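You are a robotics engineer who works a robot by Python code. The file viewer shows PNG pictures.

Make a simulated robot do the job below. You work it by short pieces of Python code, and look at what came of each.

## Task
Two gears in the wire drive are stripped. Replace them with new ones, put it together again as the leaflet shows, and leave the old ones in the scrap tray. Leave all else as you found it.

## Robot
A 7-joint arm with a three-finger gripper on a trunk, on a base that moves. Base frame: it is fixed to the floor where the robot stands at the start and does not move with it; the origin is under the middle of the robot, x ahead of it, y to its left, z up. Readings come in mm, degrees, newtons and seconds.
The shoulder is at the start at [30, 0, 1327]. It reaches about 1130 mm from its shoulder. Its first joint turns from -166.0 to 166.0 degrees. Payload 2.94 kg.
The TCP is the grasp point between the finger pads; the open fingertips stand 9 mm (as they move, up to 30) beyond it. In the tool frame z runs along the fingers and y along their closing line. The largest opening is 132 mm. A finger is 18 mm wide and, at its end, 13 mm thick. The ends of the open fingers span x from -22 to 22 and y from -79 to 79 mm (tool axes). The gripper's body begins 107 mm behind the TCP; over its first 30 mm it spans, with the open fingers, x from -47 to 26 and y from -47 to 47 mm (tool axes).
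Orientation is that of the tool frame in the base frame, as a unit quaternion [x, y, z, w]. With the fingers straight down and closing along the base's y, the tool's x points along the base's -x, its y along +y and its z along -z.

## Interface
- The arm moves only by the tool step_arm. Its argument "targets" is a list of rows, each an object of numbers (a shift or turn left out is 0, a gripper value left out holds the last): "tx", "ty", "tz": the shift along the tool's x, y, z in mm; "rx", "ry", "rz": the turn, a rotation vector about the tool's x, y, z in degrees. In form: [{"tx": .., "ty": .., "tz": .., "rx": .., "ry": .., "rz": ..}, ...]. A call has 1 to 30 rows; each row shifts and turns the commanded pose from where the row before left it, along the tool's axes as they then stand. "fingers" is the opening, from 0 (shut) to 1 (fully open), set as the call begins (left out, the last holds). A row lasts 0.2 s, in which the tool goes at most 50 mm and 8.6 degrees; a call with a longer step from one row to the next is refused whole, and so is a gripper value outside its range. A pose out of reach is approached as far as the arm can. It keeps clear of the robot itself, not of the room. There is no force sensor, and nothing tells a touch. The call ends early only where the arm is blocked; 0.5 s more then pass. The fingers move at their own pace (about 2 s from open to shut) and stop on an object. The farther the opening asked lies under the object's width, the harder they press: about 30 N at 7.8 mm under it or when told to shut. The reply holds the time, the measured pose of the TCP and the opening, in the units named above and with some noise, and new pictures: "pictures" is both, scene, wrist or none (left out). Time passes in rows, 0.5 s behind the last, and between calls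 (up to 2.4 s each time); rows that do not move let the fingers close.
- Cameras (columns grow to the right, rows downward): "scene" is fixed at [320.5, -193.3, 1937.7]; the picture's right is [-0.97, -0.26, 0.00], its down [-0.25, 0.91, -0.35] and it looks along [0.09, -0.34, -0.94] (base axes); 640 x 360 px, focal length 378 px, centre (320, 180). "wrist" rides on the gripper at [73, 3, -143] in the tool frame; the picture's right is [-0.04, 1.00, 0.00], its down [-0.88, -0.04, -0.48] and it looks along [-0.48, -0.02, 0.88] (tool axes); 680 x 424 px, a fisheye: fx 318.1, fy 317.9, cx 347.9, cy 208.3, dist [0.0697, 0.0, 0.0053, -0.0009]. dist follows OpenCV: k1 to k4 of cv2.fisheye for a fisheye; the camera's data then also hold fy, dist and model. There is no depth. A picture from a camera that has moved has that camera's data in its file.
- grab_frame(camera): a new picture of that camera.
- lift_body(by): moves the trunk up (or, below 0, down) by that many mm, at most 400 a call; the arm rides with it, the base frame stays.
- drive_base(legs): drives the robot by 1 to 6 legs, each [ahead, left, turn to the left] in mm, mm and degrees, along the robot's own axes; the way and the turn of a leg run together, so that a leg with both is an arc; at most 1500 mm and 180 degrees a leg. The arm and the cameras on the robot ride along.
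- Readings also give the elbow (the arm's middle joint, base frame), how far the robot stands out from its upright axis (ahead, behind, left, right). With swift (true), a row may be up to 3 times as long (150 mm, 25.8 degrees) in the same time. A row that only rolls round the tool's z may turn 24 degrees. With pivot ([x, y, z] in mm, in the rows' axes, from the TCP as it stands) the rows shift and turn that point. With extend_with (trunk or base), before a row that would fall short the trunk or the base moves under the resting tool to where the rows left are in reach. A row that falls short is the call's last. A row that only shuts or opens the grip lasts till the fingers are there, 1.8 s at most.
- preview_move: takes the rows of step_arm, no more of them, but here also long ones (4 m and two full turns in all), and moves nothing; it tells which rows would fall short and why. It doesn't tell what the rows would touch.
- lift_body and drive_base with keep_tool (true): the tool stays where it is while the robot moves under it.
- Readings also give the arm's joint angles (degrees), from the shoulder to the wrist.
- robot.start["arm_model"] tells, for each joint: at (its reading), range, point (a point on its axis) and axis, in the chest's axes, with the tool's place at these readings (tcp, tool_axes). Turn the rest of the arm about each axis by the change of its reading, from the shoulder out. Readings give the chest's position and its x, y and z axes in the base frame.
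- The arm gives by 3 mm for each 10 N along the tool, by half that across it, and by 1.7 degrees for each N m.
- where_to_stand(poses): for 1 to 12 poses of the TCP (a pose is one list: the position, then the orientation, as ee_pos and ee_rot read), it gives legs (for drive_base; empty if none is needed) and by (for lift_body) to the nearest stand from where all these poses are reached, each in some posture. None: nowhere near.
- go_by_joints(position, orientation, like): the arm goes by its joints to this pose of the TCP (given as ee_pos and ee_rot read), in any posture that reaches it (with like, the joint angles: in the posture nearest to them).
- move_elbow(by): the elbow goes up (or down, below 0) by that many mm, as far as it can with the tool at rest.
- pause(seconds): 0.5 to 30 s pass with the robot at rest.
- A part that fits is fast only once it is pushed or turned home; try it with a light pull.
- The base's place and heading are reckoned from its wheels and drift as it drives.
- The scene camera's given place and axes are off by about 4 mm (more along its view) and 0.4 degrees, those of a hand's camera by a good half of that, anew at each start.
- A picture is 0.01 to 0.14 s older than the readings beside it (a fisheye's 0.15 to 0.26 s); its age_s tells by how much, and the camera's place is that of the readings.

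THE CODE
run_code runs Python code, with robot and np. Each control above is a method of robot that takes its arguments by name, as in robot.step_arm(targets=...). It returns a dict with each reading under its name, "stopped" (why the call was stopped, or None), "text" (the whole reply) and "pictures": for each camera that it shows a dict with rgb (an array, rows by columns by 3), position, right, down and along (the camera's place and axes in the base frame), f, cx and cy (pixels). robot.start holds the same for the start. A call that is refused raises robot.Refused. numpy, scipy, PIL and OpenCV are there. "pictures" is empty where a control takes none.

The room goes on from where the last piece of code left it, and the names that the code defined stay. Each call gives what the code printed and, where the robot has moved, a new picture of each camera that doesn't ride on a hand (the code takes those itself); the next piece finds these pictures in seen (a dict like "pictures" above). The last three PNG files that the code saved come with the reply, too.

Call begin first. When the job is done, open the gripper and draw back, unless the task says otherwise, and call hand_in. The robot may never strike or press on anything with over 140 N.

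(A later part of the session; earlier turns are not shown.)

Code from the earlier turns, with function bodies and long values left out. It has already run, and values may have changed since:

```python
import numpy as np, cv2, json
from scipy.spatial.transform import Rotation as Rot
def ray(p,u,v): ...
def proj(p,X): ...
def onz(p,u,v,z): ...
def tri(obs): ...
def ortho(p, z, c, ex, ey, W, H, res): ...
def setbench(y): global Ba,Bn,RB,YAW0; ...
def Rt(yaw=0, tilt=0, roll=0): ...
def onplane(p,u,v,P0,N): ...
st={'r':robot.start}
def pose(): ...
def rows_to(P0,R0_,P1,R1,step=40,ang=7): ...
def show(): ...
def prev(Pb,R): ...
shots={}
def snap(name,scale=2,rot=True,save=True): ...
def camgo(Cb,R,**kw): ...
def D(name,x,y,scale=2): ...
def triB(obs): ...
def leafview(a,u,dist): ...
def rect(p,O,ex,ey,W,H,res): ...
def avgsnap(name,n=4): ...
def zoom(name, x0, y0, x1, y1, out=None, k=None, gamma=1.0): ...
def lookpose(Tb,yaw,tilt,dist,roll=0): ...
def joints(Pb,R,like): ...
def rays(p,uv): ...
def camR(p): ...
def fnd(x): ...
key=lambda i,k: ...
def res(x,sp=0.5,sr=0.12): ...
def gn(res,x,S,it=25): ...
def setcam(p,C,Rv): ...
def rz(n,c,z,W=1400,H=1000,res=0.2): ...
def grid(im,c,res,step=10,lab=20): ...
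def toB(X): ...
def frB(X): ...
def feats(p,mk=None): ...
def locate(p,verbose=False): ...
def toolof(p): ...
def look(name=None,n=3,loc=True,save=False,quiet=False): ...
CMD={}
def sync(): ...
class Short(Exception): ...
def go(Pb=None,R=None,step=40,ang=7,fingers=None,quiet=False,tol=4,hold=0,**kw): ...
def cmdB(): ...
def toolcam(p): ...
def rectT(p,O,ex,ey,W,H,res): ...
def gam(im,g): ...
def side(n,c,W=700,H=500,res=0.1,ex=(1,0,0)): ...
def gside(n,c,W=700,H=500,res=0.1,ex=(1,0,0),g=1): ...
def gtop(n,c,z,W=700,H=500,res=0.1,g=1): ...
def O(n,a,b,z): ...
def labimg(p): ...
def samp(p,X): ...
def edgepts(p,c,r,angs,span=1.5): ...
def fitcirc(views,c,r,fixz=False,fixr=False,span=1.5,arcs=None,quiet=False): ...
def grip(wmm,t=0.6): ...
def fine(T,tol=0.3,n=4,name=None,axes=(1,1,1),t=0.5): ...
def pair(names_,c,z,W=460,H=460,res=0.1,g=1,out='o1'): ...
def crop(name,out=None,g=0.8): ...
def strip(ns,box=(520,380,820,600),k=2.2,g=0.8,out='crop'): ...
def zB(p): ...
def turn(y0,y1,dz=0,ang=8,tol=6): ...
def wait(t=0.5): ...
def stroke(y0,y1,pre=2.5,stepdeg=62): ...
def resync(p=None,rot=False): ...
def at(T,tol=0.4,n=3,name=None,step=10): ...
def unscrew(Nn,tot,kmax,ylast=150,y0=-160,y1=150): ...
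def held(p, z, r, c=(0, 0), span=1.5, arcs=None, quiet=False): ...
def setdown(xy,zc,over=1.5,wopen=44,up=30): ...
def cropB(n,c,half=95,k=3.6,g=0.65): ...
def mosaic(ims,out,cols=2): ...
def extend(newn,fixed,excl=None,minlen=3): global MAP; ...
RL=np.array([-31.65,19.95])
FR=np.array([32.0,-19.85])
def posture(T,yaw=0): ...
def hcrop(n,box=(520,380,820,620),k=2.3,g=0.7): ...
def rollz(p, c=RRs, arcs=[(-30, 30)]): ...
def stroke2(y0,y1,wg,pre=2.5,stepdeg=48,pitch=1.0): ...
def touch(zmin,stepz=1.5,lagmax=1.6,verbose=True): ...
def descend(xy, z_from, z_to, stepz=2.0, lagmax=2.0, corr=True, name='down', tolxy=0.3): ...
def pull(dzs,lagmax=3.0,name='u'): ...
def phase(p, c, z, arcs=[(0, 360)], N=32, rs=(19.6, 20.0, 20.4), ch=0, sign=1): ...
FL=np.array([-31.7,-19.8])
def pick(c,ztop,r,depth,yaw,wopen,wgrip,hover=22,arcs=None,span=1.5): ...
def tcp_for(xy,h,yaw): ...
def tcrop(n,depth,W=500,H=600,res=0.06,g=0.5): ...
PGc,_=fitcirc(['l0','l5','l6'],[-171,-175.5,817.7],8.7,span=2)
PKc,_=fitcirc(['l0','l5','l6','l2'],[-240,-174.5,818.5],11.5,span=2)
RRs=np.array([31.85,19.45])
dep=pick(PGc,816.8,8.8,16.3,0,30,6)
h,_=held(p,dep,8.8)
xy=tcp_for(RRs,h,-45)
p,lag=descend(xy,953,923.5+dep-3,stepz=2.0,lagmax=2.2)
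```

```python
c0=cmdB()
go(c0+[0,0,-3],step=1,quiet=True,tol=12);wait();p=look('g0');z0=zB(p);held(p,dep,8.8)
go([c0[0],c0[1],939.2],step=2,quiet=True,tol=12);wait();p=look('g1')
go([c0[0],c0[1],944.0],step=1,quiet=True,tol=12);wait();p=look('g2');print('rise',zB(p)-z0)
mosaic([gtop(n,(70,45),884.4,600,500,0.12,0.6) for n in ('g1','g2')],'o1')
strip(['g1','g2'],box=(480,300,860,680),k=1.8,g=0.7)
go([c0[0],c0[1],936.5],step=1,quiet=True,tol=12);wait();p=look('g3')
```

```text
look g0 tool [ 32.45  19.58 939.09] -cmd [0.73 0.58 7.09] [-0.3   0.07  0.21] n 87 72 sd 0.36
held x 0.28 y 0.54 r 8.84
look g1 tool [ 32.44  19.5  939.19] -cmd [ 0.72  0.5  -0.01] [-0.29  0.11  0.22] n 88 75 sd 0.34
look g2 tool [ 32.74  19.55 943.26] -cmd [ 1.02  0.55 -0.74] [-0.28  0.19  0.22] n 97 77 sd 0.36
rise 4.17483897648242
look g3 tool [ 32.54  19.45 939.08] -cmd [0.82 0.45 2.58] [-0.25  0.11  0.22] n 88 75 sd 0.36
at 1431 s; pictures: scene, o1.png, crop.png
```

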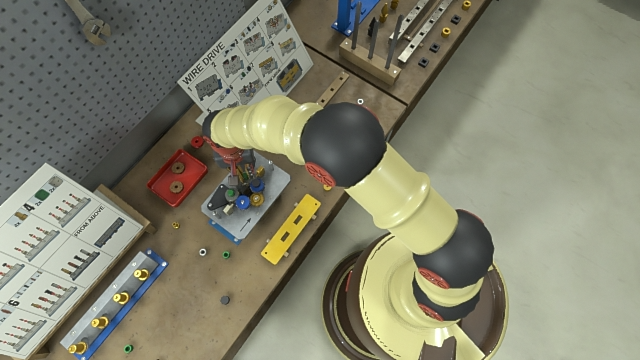

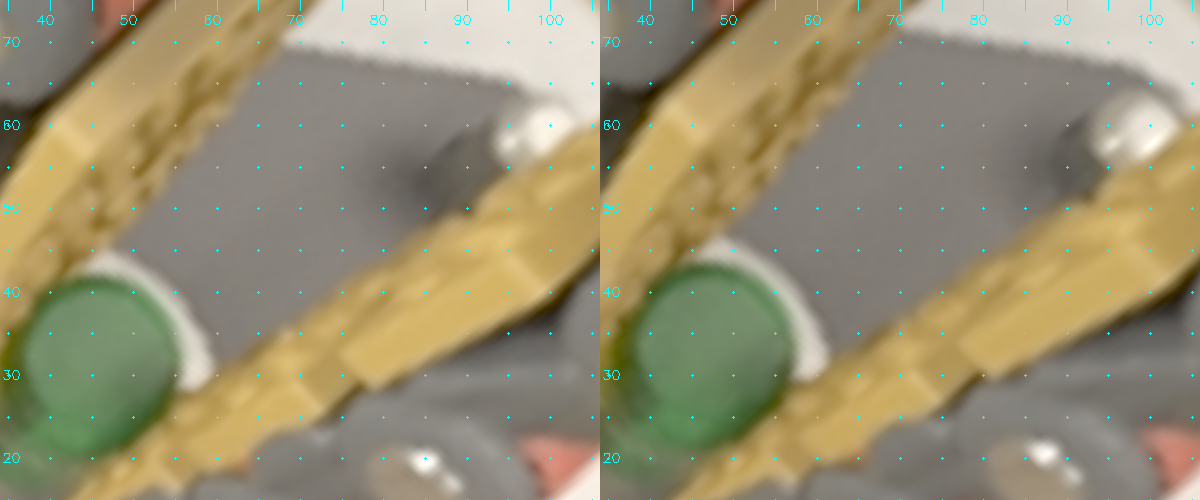

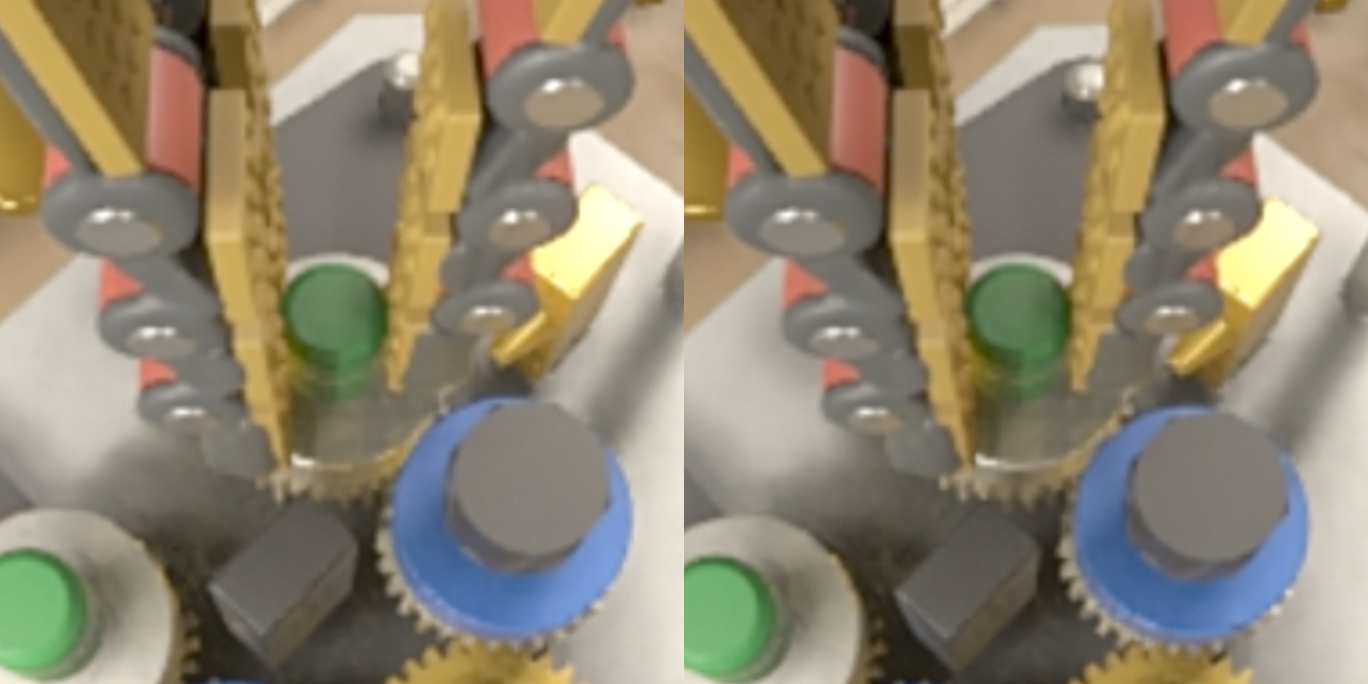

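```python
go(cmdB()+[0,0,2.0],step=1.5,quiet=True);grip(25);go(cmdB()+[0,0,22],step=5,quiet=True);go(cmdB()+[0,0,40],step=15,quiet=True)
go([*PKc[:2],1000],Rt(0),quiet=True);wait();resync()
dep=pick(PKc,818.8,11.5,20.5,0,36,12);print('depth',dep)
go(cmdB()+[0,0,40],step=8,quiet=True);wait();p=look('a',n=3);h,_=held(p,dep,11.5)
go([*PKc[:2],1005],step=30,quiet=True);xy=tcp_for(FL,h,20);go([*xy,1000],Rt(20));wait();resync()
at([*xy,972],n=2);at([*xy,960],n=3,name='b')
p,lag=descend(xy,958,925+dep-2,stepz=1.5,lagmax=1.8);print('cap top',zB(p)-dep,'(home 925, thread starts 928)')
strip(['a','b','down'],box=(480,300,860,680),k=1.8,g=0.7)
```

```text
grip 25 -> 24.9
look None tool [-238.33 -175.02 1001.4 ] -cmd [ 2.14 -0.1   1.4 ] [-0.1   0.03  0.33] n 107 93 sd 0.45
grip 36 -> 35.6
  pick err [ 0.68  0.24 -0.16] r 10.89 [0.7  0.12] 24
  pick err [ 0.58  0.86 -0.22] r 11.19 [0.72 0.61] 22
  pick err [ 0.34  0.7  -0.23] r 11.66 [1.15 0.97] 21
  pick err [-0.85 -0.02  0.39] r 11.78 [0.21 0.58] 18
  pick err [ 1.2  -1.86 -0.75] r 10.90 [ 0.92 -0.64] 17
  pick err [-0.04  0.82 -0.16] r 11.56 [1.23 0.68] 15
grip 12 -> 11.6
look pk0 tool [-239.39 -175.03  839.13] -cmd [-0.48 -0.04  0.62] [-0.21 -0.26  0.32] n 23 17 sd 0.51
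depth 20.33496127990793
look a tool [-239.1  -175.1   879.56] -cmd [-0.19 -0.11  1.04] [-0.26 -0.14  0.36] n 54 48 sd 0.37
held x -0.60 y -0.86 r 11.32
go [ -32.31  -20.66 1000.  ] err [-1.08  2.58 -2.  ] [-0.23  0.28  0.1 ] w 11.6 j [0.5, 44.1, -13.3] t 1457.5
look None tool [-33.64 -19.62 999.28] -cmd [-1.33  1.03 -0.72] [-0.06  0.32  0.13] n 255 236 sd 0.26
  fine err [0.6  0.66 0.03] n 226 sd 0.23
  fine err [-0.51 -0.28  0.61] n 231 sd 0.23
  fine err [-0.51  0.56 -0.46] n 222 sd 0.23
  fine err [-0.15 -0.61  0.06] n 203 sd 0.24
  fine err [ 0.44 -0.15 -0.3 ] n 217 sd 0.22
  start [-32.81 -21.7  957.7 ] off -0.30
  z 956.40 lag 0.20 [-0.01 -0.09] 212 w 11.6
  z 954.79 lag 0.10 [0.21 0.06] 223 w 11.6
  z 953.53 lag 0.34 [-0.07 -0.04] 217 w 11.6
  z 951.94 lag 0.24 [0.11 0.04] 213 w 11.6
  z 950.42 lag 0.22 [-0.16 -0.05] 223 w 11.6
  z 948.82 lag 0.13 [0.13 0.15] 218 w 11.6
  z 946.73 lag -0.46 [ 0.21 -0.13] 201 w 11.6
  z 945.27 lag -0.43 [0.48 0.07] 225 w 11.6
  z 943.95 lag -0.25 [ 0.14 -0.19] 223 w 11.6
  z 942.79 lag 0.09 [-0.14 -0.26] 204 w 11.6
cap top 922.4561908925064 (home 925, thread starts 928)
at 1477 s; pictures: scene, crop.png
```

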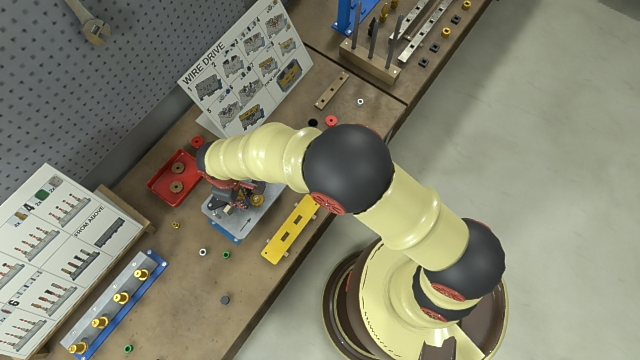

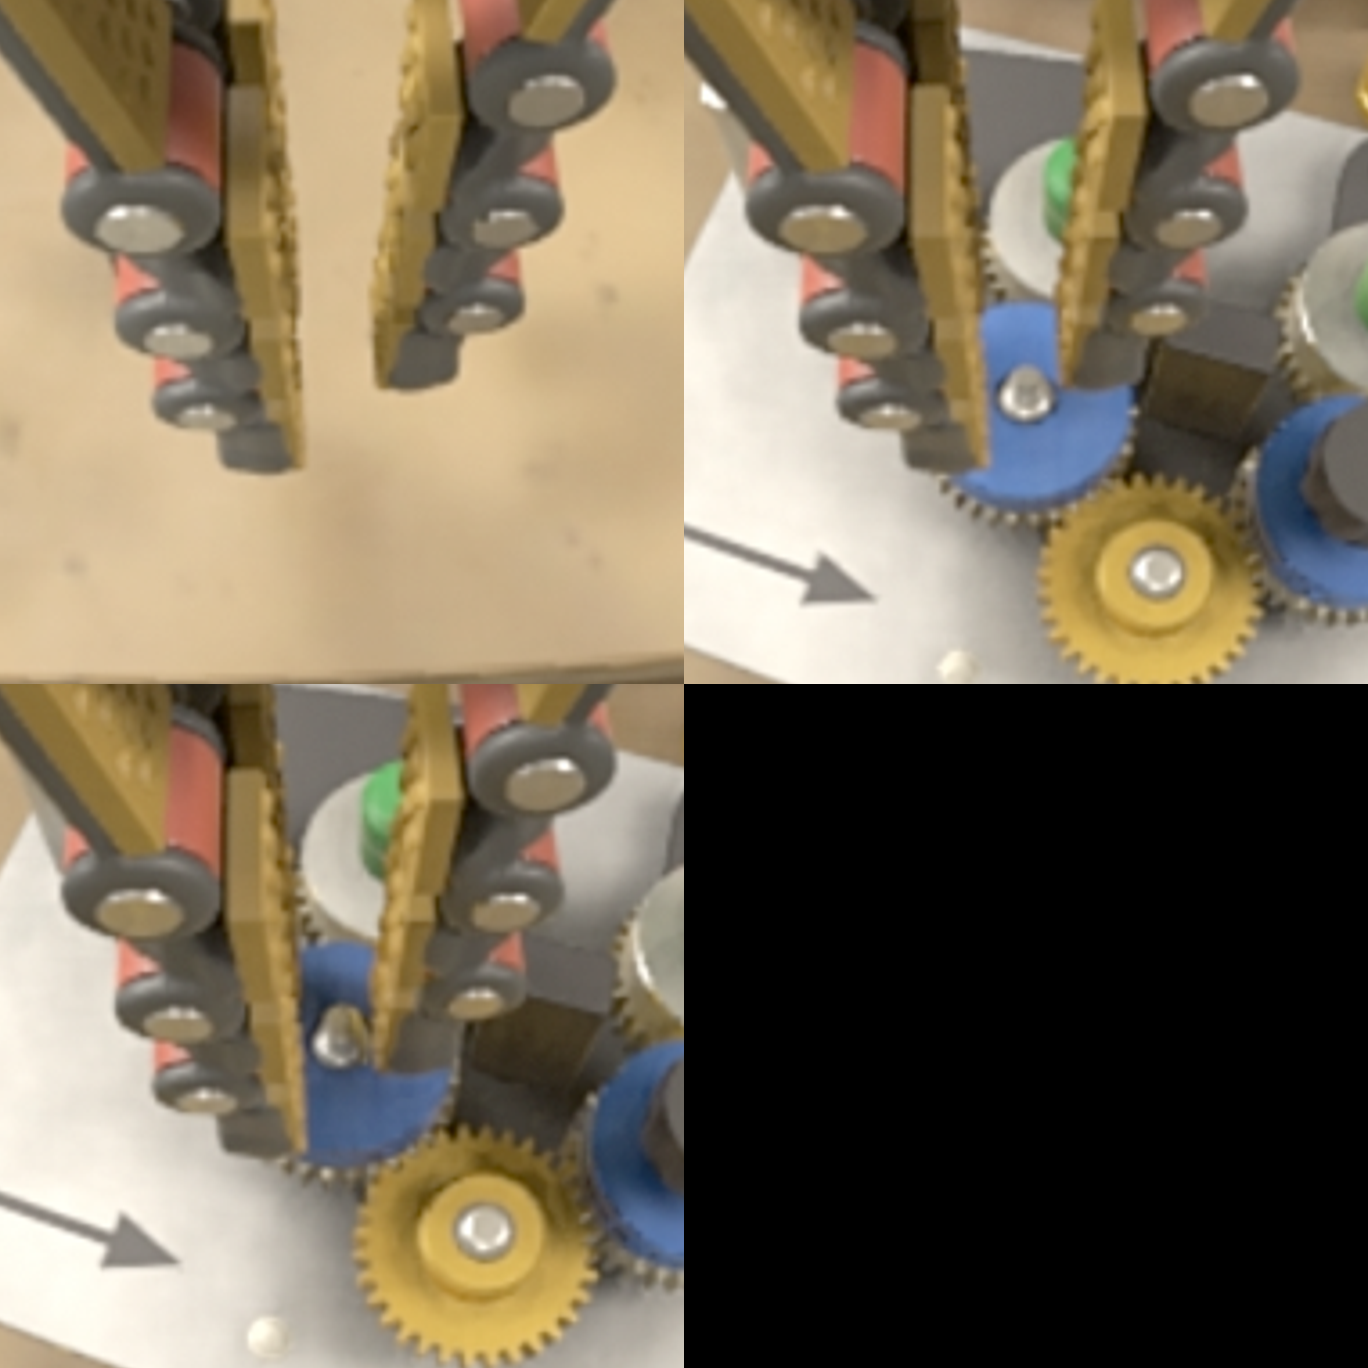

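```python
go(cmdB()+[0,0,25],step=5,quiet=True);go([-40,-30,1000],Rt(0),quiet=True)
ims=[]
for n in ['l0','l1','l2','l3','l4','l5','l6','pk']:
    im=grid(rz(n,(-250,-160),818.5,360,300,0.4),(-250,-160),0.4,20,40);cv2.putText(im,n,(150,290),0,0.8,(255,255,255),2);ims.append(im)
mosaic(ims,'o1',4)
grip(100);go([-270,-165,1000],quiet=True);go([-270,-165,900],step=25,quiet=True);wait();resync(look('a',save=True))
```

```text
grip 100 -> 100.0
look a tool [-269.35 -166.94  901.41] -cmd [ 0.65 -1.94  1.41] [-0.13 -0.04  0.24] n 74 67 sd 0.33
at 1486 s; pictures: scene, o1.png, a.png
```

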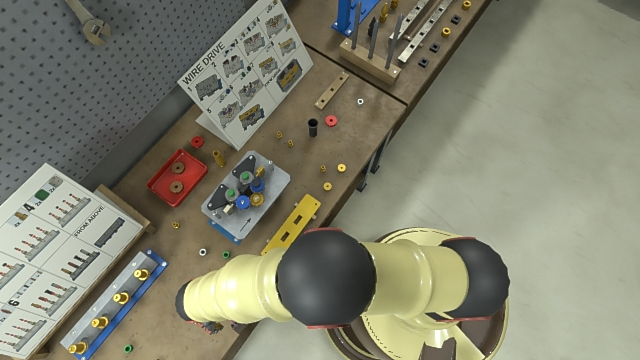

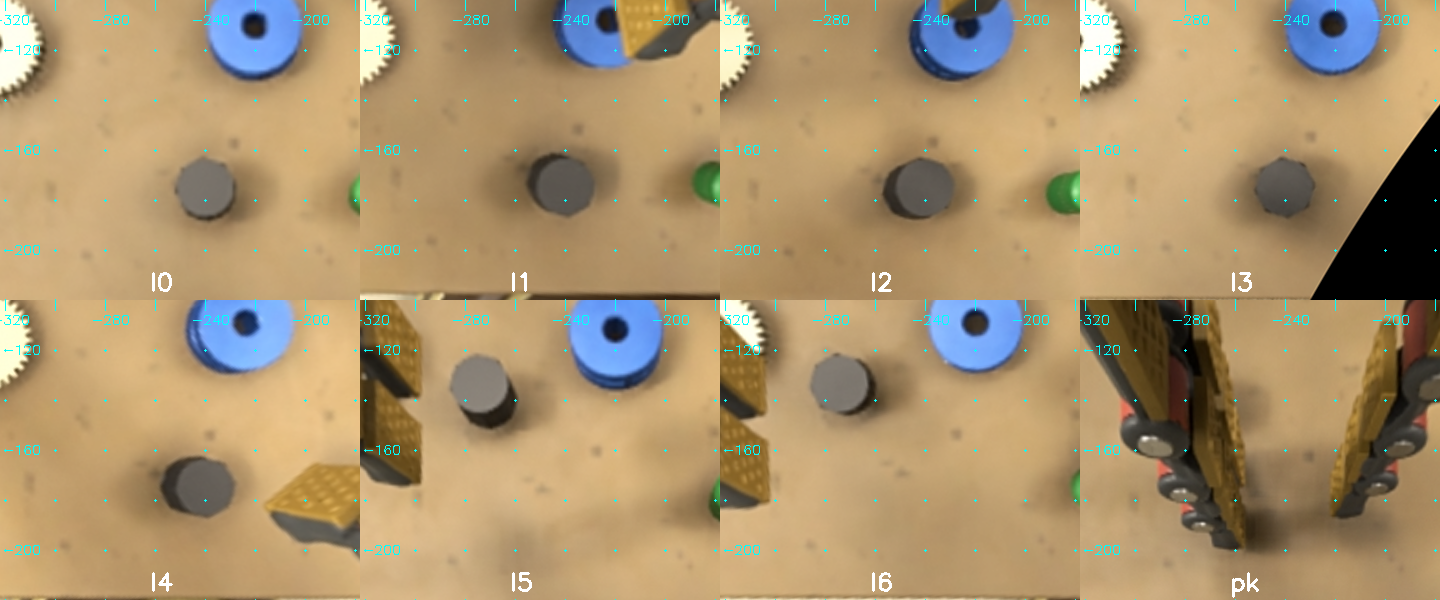

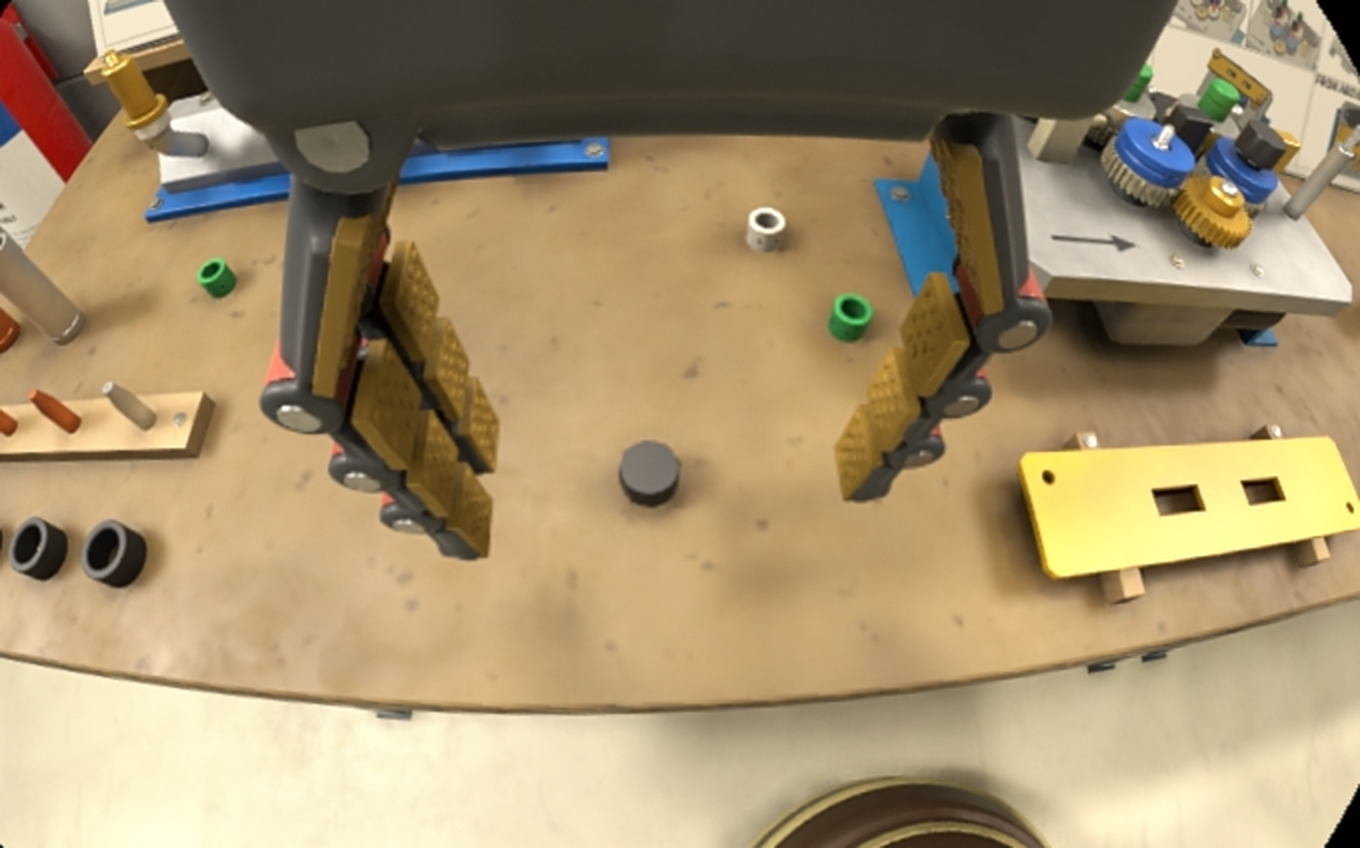

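```python
PKc,_=fitcirc(['l5','l6','a'],[-274,-134,818.8],11.5,span=2.5)
dep=pick(PKc,818.8,11.5,20.5,0,36,12);print('depth',dep)
assert 22.5<st['r']['width']<25
go(cmdB()+[0,0,40],step=8,quiet=True);wait();p=look('a',n=3);h,_=held(p,dep,11.5)
strip(['pk','a'],box=(520,380,820,620),k=2.3,g=0.6)
```

```text
circle [-274.44 -133.25  818.48] r 11.63 med 0.18 212
grip 36 -> 36.5
  pick err [ 0.02 -0.37 -0.09] r 11.55 [-0.03 -0.04] 44
  pick err [ 1.02 -0.48  0.53] r 11.54 [-0.07 -0.1 ] 27
  pick err [-0.14  0.09  0.24] r 11.50 [-0.12 -0.03] 25
grip 12 -> 23.8
look pk0 tool [-274.08 -133.17  838.77] -cmd [-0.46  0.46 -0.96] [-0.09  0.04  0.27] n 33 24 sd 0.36
depth 19.967472600905808
look a tool [-274.24 -132.59  878.73] -cmd [-0.62  1.04 -1.  ] [-0.05  0.06  0.28] n 58 49 sd 0.33
held x 0.05 y 0.55 r 11.44
at 1497 s; pictures: scene, crop.png
```

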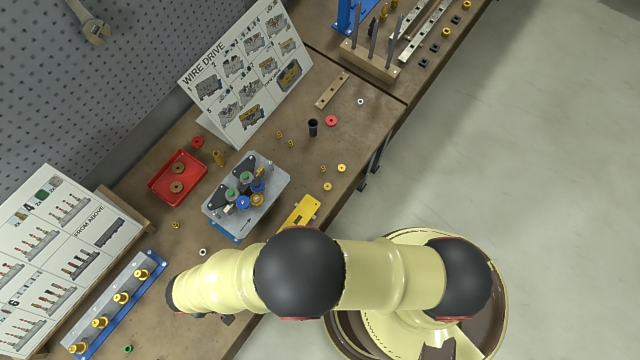

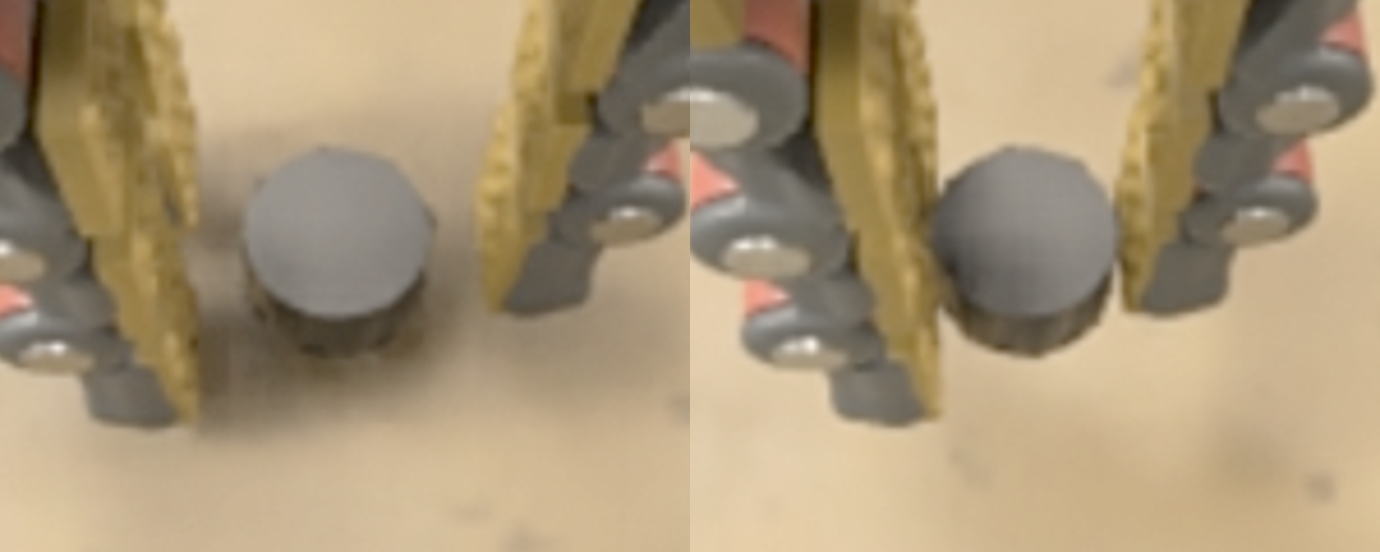

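```python
dep=20.2
go([*PKc[:2],1005],step=30,quiet=True);xy=tcp_for(FL,h,20);go([*xy,1000],Rt(20));wait();resync()
at([*xy,972],n=2);at([*xy,960],n=3,name='b')
p,lag=descend(xy,958,925+dep-2,stepz=1.5,lagmax=1.6);print('cap top',zB(p)-dep,'(home 925, thread starts 928)')
strip(['b','down'],box=(480,300,860,680),k=1.8,g=0.7)
```

```text
go [ -31.2   -19.57 1000.  ] err [-0.05  2.63 -2.6 ] [-0.29  0.13  0.1 ] w 23.8 j [0.4, 44.5, -13.4] t 1500.7
look None tool [-32.45 -16.94 999.04] -cmd [-1.25  2.62 -0.96] [-0.28  0.25  0.15] n 277 248 sd 0.26
  fine err [-0.17  1.58 -0.25] n 231 sd 0.24
  fine err [-0.67 -0.05  0.32] n 228 sd 0.23
  fine err [ 0.9  -0.09 -0.29] n 204 sd 0.24
  fine err [-0.33  0.24 -0.01] n 225 sd 0.21
  start [-30.6  -19.63 958.38] off 0.38
  z 956.15 lag -0.73 [ 0.28 -0.24] 211 w 23.8
  z 954.97 lag -0.41 [ 0.02 -0.3 ] 219 w 23.8
  z 953.67 lag -0.22 [0.51 0.08] 221 w 23.8
  z 952.42 lag 0.04 [ 0.16 -0.14] 217 w 23.8
  z 950.79 lag -0.09 [-0.39 -0.63] 203 w 23.8
  z 949.00 lag -0.39 [-0.01 -0.26] 204 w 23.8
  z 948.01 lag 0.12 [-0.19  0.06] 220 w 23.8
  z 948.00 lag 1.61 [-0.2  0.1] 222 w 23.8
cap top 927.7997601025891 (home 925, thread starts 928)
at 1516 s; pictures: scene, crop.png
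```

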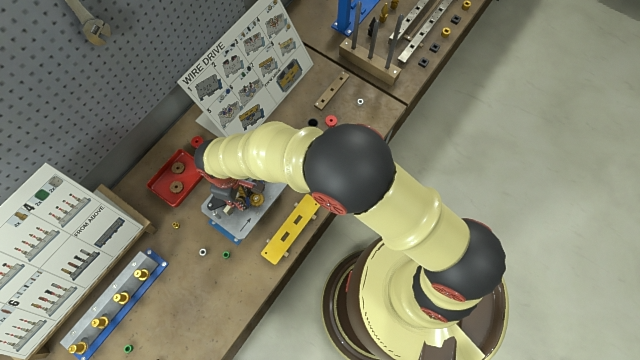

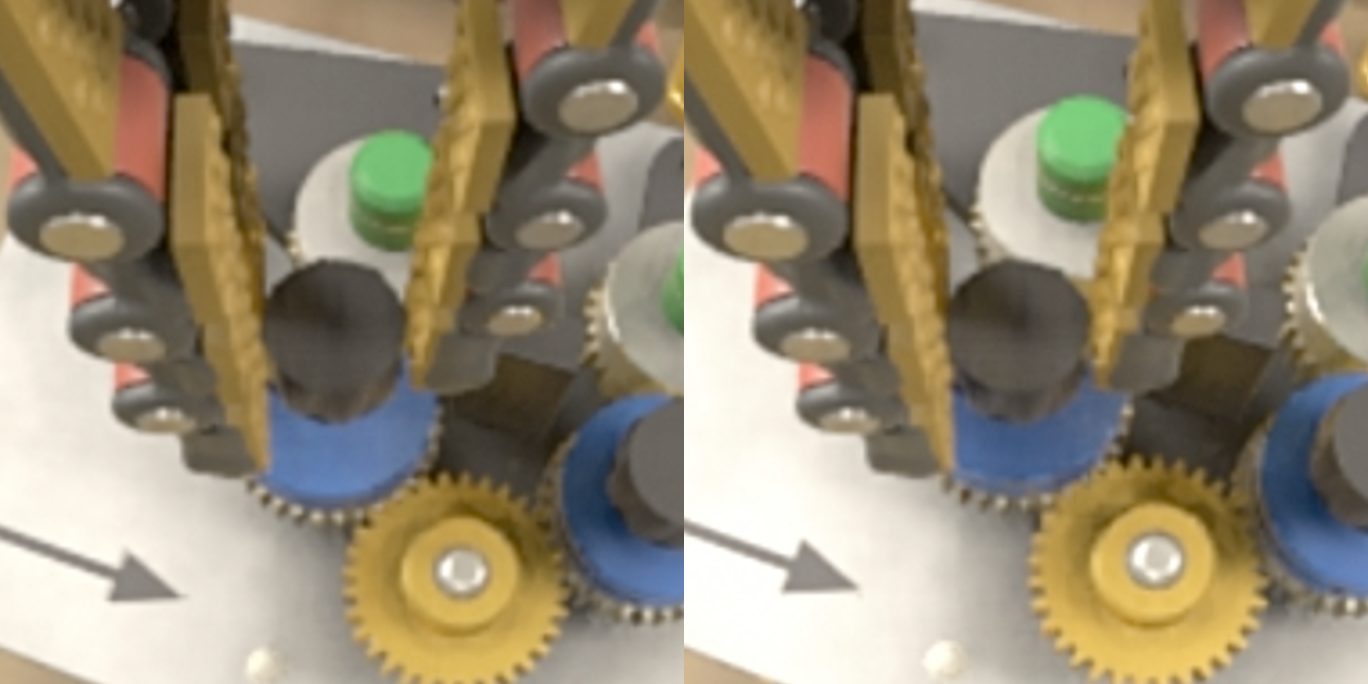

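```python
def yawlag(p): return (Rot.from_matrix(p['tool'][1]@CMD['R'].T).as_rotvec(degrees=True)@RB)[2]
def screw(y0,y1,stepdeg=48,pitch=1.0,ang=6,stoplag=1.6):
    p=look('s0',n=2,quiet=True);z0=zB(p)
    ys=np.linspace(y0,y1,max(1,int(round(abs(y1-y0)/stepdeg)))+1)
    for a,b in zip(ys[:-1],ys[1:]):
        turn(a,b,pitch*(b-a)/360,ang=ang,tol=7);wait();p=look('s1',n=2,quiet=True);yl=yawlag(p)
        print('  yaw %.0f'%b,'dz %.2f'%(zB(p)-z0),toB(p['tool'][0]),'push %.1f'%(zB(p)-cmdB()[2]),'yawlag %.2f'%yl,'w',st['r']['width'],p.get('nin'))
        if yl>stoplag: return b
    return y1
go([*(cmdB()[:2]+FL-xy),cmdB()[2]],quiet=True)
turn(20,170,ang=7);wait();look()
screw(170,-20)
tot=190
```

```text
look None tool [-31.35 -19.66 946.5 ] -cmd [ 0.46 -0.17  0.5 ] [-0.32  0.4  -0.04] n 67 54 sd 0.42
  yaw 122 dz -0.17 [-31.52 -19.58 946.33] push 0.5 yawlag 0.27 w 23.8 59
  yaw 75 dz 0.07 [-31.4  -19.71 946.57] push 0.8 yawlag 0.25 w 23.8 45
  yaw 28 dz -0.50 [-31.37 -19.85 946.  ] push 0.4 yawlag 0.32 w 23.8 230
  yaw -20 dz -0.55 [-31.58 -19.77 945.95] push 0.5 yawlag 0.31 w 23.8 97
at 1532 s; pictures: scene
```

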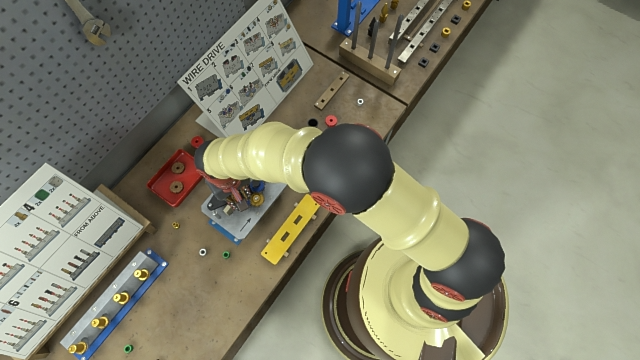

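```python
import inspect
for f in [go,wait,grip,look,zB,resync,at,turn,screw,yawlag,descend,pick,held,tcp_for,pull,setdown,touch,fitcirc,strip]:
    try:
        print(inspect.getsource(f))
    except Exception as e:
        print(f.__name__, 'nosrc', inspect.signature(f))
print(cmdB(), FL, dep, tot)
p=look('k0')
print(p['tool'])
```

```text
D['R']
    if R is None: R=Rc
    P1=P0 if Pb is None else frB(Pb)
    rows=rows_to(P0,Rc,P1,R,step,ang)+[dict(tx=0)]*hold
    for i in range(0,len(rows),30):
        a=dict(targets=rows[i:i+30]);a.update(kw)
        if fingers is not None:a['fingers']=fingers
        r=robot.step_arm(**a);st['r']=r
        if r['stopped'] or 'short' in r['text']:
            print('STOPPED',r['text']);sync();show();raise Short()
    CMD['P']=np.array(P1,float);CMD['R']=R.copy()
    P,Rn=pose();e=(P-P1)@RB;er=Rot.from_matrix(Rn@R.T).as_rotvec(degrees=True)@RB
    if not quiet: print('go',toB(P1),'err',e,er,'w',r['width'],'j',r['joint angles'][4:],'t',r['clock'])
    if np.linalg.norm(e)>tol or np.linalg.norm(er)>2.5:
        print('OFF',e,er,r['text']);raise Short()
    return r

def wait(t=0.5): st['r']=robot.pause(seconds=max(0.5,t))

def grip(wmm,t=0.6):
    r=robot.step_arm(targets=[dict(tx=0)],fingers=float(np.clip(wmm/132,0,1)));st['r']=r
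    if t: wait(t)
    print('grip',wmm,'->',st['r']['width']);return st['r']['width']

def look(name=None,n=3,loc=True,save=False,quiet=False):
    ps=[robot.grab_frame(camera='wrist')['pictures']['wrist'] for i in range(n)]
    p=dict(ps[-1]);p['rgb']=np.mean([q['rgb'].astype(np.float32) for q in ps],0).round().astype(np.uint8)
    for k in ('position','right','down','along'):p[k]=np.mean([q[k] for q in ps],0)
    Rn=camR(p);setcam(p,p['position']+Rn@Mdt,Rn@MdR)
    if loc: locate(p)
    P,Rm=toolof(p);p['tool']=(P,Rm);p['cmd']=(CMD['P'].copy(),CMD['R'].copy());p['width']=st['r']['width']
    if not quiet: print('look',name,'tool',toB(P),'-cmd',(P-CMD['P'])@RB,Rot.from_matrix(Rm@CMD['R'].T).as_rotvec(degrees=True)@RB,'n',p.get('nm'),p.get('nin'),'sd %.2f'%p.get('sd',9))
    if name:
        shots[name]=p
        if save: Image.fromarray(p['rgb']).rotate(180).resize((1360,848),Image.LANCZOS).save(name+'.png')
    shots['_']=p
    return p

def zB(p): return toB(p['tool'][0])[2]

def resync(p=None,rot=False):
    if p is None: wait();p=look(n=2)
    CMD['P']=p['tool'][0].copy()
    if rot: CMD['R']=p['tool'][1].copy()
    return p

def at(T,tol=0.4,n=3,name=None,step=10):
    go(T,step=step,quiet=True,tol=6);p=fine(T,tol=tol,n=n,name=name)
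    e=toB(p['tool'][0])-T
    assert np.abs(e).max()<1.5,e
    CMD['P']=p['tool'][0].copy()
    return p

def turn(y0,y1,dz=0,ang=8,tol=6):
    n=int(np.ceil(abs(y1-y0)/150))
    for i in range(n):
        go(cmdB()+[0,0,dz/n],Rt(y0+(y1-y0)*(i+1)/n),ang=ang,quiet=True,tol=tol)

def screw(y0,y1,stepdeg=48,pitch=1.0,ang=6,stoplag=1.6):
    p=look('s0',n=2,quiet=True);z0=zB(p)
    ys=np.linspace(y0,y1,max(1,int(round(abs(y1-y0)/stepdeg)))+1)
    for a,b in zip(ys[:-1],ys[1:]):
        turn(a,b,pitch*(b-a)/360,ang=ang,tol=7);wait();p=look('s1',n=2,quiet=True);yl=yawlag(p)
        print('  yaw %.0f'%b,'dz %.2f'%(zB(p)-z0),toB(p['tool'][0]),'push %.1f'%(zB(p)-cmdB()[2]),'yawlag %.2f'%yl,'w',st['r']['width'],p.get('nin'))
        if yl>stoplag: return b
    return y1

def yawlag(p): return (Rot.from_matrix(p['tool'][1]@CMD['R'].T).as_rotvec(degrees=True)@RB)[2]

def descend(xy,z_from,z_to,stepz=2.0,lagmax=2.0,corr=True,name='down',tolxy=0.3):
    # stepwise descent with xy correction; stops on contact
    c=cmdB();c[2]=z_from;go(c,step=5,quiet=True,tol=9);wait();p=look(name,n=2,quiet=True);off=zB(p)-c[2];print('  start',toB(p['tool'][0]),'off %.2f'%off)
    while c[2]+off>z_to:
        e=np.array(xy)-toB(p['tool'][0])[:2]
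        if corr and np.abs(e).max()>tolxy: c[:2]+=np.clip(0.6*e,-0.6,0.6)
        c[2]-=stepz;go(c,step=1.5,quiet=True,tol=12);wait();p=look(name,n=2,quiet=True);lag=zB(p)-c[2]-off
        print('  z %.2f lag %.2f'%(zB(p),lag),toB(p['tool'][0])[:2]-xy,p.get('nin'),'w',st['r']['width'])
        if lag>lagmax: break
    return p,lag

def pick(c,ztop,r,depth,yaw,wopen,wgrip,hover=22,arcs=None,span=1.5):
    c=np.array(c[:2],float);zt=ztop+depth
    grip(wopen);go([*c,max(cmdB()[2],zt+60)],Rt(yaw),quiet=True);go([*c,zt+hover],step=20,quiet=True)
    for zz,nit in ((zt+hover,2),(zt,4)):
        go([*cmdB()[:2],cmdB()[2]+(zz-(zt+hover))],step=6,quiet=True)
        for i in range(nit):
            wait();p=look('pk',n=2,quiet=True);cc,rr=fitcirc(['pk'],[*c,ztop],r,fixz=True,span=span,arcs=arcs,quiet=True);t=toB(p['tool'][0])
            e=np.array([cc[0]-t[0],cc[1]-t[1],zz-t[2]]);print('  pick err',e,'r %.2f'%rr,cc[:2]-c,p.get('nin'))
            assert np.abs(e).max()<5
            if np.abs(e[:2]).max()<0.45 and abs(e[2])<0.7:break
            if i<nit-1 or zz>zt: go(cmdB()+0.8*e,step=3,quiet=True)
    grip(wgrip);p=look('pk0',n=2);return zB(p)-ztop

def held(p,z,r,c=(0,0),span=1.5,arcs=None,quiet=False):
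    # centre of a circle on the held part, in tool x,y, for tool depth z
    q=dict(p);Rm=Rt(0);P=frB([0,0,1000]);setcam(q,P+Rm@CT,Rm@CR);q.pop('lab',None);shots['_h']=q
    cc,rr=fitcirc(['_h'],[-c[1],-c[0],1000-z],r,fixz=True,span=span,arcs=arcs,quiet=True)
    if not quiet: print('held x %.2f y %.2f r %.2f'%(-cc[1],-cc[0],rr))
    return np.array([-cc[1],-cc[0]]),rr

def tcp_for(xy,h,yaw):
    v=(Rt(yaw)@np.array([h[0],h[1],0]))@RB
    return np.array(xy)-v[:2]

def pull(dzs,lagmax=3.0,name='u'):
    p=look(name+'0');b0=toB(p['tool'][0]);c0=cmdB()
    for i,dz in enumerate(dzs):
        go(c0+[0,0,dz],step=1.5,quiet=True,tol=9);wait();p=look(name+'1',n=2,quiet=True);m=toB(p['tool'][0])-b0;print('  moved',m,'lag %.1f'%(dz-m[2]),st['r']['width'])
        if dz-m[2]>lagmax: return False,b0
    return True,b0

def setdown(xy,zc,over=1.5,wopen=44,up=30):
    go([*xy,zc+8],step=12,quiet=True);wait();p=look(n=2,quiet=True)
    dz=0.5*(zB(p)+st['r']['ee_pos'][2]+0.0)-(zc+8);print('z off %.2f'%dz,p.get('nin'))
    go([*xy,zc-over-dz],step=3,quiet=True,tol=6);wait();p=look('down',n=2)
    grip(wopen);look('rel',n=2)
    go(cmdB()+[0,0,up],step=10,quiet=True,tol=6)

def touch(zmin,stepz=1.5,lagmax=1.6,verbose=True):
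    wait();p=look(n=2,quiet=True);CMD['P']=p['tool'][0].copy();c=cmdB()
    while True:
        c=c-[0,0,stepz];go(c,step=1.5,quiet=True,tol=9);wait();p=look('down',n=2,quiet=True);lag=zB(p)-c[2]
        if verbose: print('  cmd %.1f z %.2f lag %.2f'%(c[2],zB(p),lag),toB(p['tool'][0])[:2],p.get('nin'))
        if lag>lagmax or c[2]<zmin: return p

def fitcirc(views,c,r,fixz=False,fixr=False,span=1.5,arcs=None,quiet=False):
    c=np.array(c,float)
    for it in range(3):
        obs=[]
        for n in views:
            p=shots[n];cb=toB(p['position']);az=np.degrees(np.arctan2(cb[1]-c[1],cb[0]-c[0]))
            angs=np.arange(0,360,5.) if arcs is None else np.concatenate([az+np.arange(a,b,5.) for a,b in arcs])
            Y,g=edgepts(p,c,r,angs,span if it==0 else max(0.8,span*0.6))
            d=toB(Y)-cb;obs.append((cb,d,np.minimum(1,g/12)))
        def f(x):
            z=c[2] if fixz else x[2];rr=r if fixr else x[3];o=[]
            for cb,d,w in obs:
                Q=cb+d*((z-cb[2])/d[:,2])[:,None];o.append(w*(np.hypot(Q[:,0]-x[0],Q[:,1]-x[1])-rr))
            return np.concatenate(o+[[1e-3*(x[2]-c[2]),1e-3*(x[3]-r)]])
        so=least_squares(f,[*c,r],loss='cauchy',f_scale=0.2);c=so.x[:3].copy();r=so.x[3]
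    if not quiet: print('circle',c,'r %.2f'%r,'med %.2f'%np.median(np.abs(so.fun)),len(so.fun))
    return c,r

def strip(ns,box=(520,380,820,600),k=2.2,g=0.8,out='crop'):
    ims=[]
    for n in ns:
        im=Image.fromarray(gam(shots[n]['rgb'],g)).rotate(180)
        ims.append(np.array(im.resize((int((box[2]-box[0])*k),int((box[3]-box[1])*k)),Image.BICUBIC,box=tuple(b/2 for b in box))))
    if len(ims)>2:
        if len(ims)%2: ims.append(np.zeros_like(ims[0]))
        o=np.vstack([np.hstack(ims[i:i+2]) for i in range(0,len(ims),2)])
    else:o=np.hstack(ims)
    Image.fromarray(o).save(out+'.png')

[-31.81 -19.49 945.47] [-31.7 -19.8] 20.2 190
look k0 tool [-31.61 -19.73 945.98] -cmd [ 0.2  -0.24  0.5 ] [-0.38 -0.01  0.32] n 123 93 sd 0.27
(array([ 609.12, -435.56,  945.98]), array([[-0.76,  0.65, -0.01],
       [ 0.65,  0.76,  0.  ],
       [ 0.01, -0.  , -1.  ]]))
at 1532 s; pictures: none, as the robot has not moved
```

```python
grip(30)
go(cmdB()+[0,0,14],step=5,quiet=True);wait();look('m0',n=3)
turn(-20,75);wait();look('m1',n=3)
turn(75,170);wait();look('m2',n=3)
c,r=fitcirc(['m0','m1','m2'],[*FL,926.5],11.5)
c,r=fitcirc(['m0','m1','m2'],[*FL,926.5],11.5,fixr=True)
c,r=fitcirc(['m0','m1','m2'],[*FR,925],11.5,fixr=True)
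strip(['m0','m1','m2'],box=(440,300,900,700),k=1.5)
```

```text
grip 30 -> 29.6
look m0 tool [-32.23 -19.15 959.94] -cmd [-0.41  0.35  0.46] [-0.01  0.26  0.29] n 129 106 sd 0.25
look m1 tool [-30.92 -18.83 960.32] -cmd [0.89 0.67 0.85] [-0.25  0.01  0.13] n 80 63 sd 0.36
look m2 tool [-31.19 -18.44 960.23] -cmd [0.62 1.05 0.76] [-0.3   0.1   0.37] n 63 48 sd 0.47
circle [-31.82 -19.84 927.8 ] r 11.49 med 0.11 197
circle [-31.83 -19.85 927.77] r 11.50 med 0.11 198
circle [ 31.99 -20.02 925.19] r 11.50 med 0.10 190
at 1541 s; pictures: scene, crop.png
```

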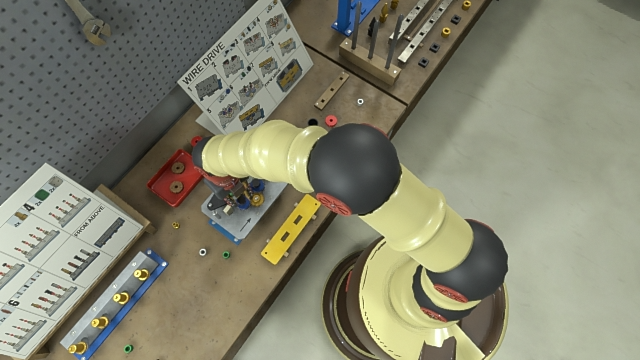

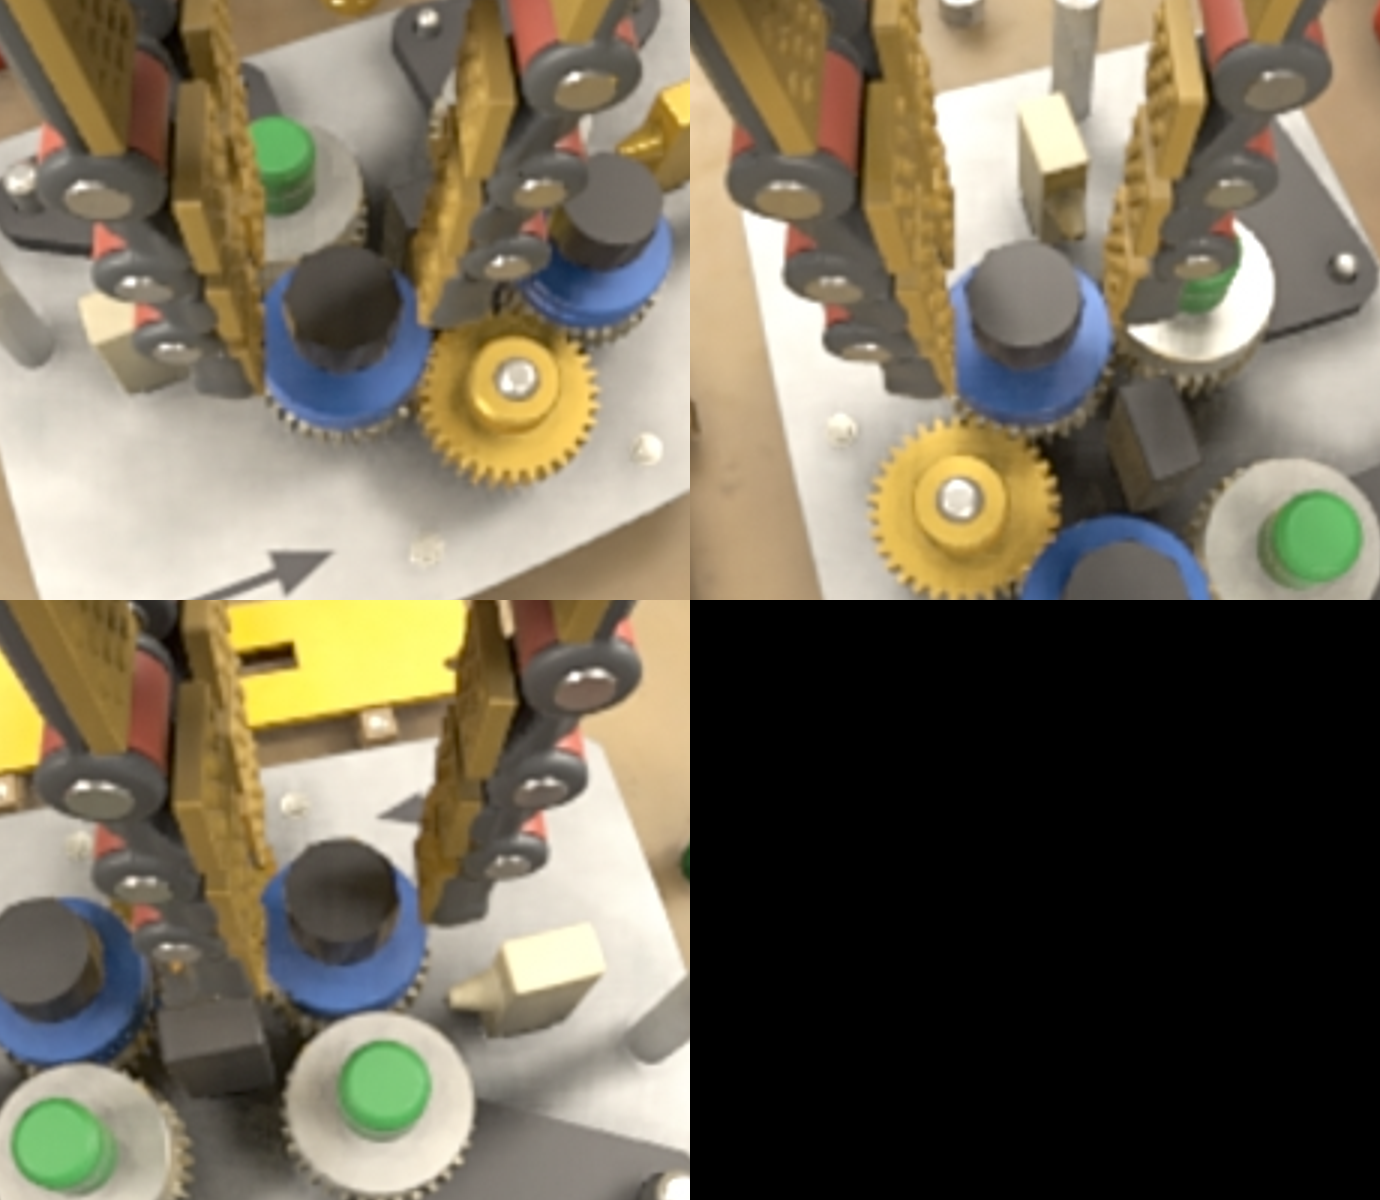

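```python
def capstroke(top):
    global tot
    at([*FL,max(top+20.5,946.0)],tol=0.4,step=5)
    w=grip(12);assert 21<w<26
    p=look('g',n=2,quiet=True);CMD['P']=p['tool'][0].copy()
    c=cmdB();c[:2]=0.5*(c[:2]+FL);c[2]-=0.8;go(c,step=1.5,quiet=True);wait()
    y=screw(170,-20);tot+=170-y
    print('tot',tot)
    return y
def capback(y):
    grip(30)
    go(cmdB()+[0,0,14],step=5,quiet=True);wait();look('m0',n=2,quiet=True)
    turn(y,75);wait();look('m1',n=2,quiet=True)
    turn(75,170);wait();look('m2',n=2,quiet=True)
    c,r=fitcirc(['m0','m1','m2'],[*FL,926.5],11.5,fixr=True)
    c2,r=fitcirc(['m0','m1','m2'],[*FR,925],11.5,fixr=True)
    return c[2]
top=927.8
for i in range(2):
    y=capstroke(top);top=capback(y)
    if y>-20: break
```

```text
fine err [-1.07 -0.86 -1.12] n 52 sd 0.43
  fine err [ 0.46  0.21 -0.51] n 51 sd 0.42
  fine err [0.29 0.1  0.08] n 52 sd 0.43
grip 12 -> 23.7
  yaw 122 dz -0.21 [-31.41 -19.87 947.27] push 0.7 yawlag 0.19 w 23.7 58
  yaw 75 dz 0.02 [-31.74 -20.11 947.5 ] push 1.1 yawlag 0.24 w 23.7 48
  yaw 28 dz -0.37 [-31.72 -20.03 947.12] push 0.8 yawlag 0.45 w 23.7 227
  yaw -20 dz -0.40 [-31.92 -19.9  947.08] push 0.9 yawlag 0.48 w 23.7 96
tot 380
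grip 30 -> 30.2
circle [-31.69 -19.83 927.37] r 11.50 med 0.19 188
circle [ 32.15 -19.92 925.28] r 11.50 med 0.20 185
  fine err [-0.07  0.78 -1.08] n 53 sd 0.43
  fine err [-0.2  -0.16  0.29] n 48 sd 0.48
grip 12 -> 23.5
  yaw 122 dz -0.22 [-31.19 -19.37 947.68] push 0.7 yawlag 0.32 w 23.5 59
  yaw 75 dz 0.09 [-31.31 -19.66 947.99] push 1.1 yawlag 0.05 w 23.5 45
  yaw 28 dz -0.42 [-31.31 -20.22 947.48] push 0.7 yawlag 0.04 w 23.5 232
  yaw -20 dz -0.52 [-31.85 -20.3  947.38] push 0.8 yawlag -0.00 w 23.5 88
tot 570
grip 30 -> 29.7
circle [-31.69 -19.62 926.91] r 11.50 med 0.20 185
circle [ 32.17 -19.94 925.12] r 11.50 med 0.19 189
at 1590 s; pictures: scene
```

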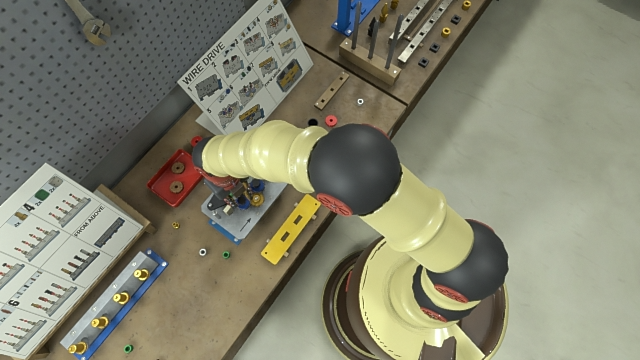

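```python
for i in range(3):
    y=capstroke(top)
    if y>-20 or yawlag(shots['s1'])>1.6: print('tight?');break
    top=capback(y)
```

```text
fine err [ 0.39  0.54 -0.07] n 58 sd 0.41
  fine err [-0.48 -0.45 -0.55] n 52 sd 0.45
  fine err [0.15 0.06 0.23] n 47 sd 0.47
grip 12 -> 23.6
  yaw 122 dz -0.30 [-31.76 -19.6  946.14] push 0.7 yawlag 0.30 w 23.6 54
  yaw 75 dz 0.09 [-31.79 -19.52 946.53] push 1.2 yawlag 0.14 w 23.6 36
  yaw 28 dz -0.50 [-31.35 -19.68 945.94] push 0.8 yawlag 0.35 w 23.6 238
  yaw -20 dz -0.50 [-31.39 -20.   945.93] push 0.9 yawlag 0.19 w 23.6 84
tot 760
grip 30 -> 29.4
circle [-31.54 -19.8  926.47] r 11.50 med 0.19 189
circle [ 32.14 -20.01 925.3 ] r 11.50 med 0.20 196
  fine err [ 0.08 -0.15 -1.38] n 52 sd 0.44
  fine err [-0.2  -0.27  0.26] n 52 sd 0.43
grip 12 -> 23.9
  yaw 122 dz -0.19 [-31.35 -19.53 946.94] push 0.8 yawlag -0.07 w 23.9 59
  yaw 75 dz 0.17 [-31.62 -19.91 947.3 ] push 1.3 yawlag 0.33 w 23.9 46
  yaw 28 dz -0.58 [-31.39 -20.07 946.55] push 0.7 yawlag 0.12 w 23.9 230
  yaw -20 dz -0.53 [-31.69 -20.27 946.61] push 0.9 yawlag 0.03 w 23.9 88
tot 950
grip 30 -> 29.4
circle [-31.59 -19.75 925.78] r 11.50 med 0.20 188
circle [ 32.28 -19.92 925.39] r 11.50 med 0.20 188
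  fine err [ 0.46  0.69 -0.63] n 46 sd 0.41
  fine err [-0.67 -0.1   0.21] n 48 sd 0.45
  fine err [ 0.23 -0.48 -0.2 ] n 51 sd 0.45
grip 12 -> 23.5
  yaw 122 dz -0.26 [-31.33 -19.65 945.5 ] push 0.7 yawlag 0.11 w 23.5 64
  yaw 75 dz 0.21 [-31.49 -20.14 945.97] push 1.3 yawlag 0.26 w 23.5 45
  yaw 28 dz -0.45 [-31.84 -20.17 945.31] push 0.7 yawlag 0.53 w 23.5 238
  yaw -20 dz -0.32 [-31.5  -19.88 945.44] push 1.0 yawlag 0.75 w 23.5 87
tot 1140
grip 30 -> 29.5
circle [-31.76 -19.78 925.44] r 11.50 med 0.14 192
circle [ 32.14 -19.98 925.31] r 11.50 med 0.20 195
at 1666 s; pictures: scene
```

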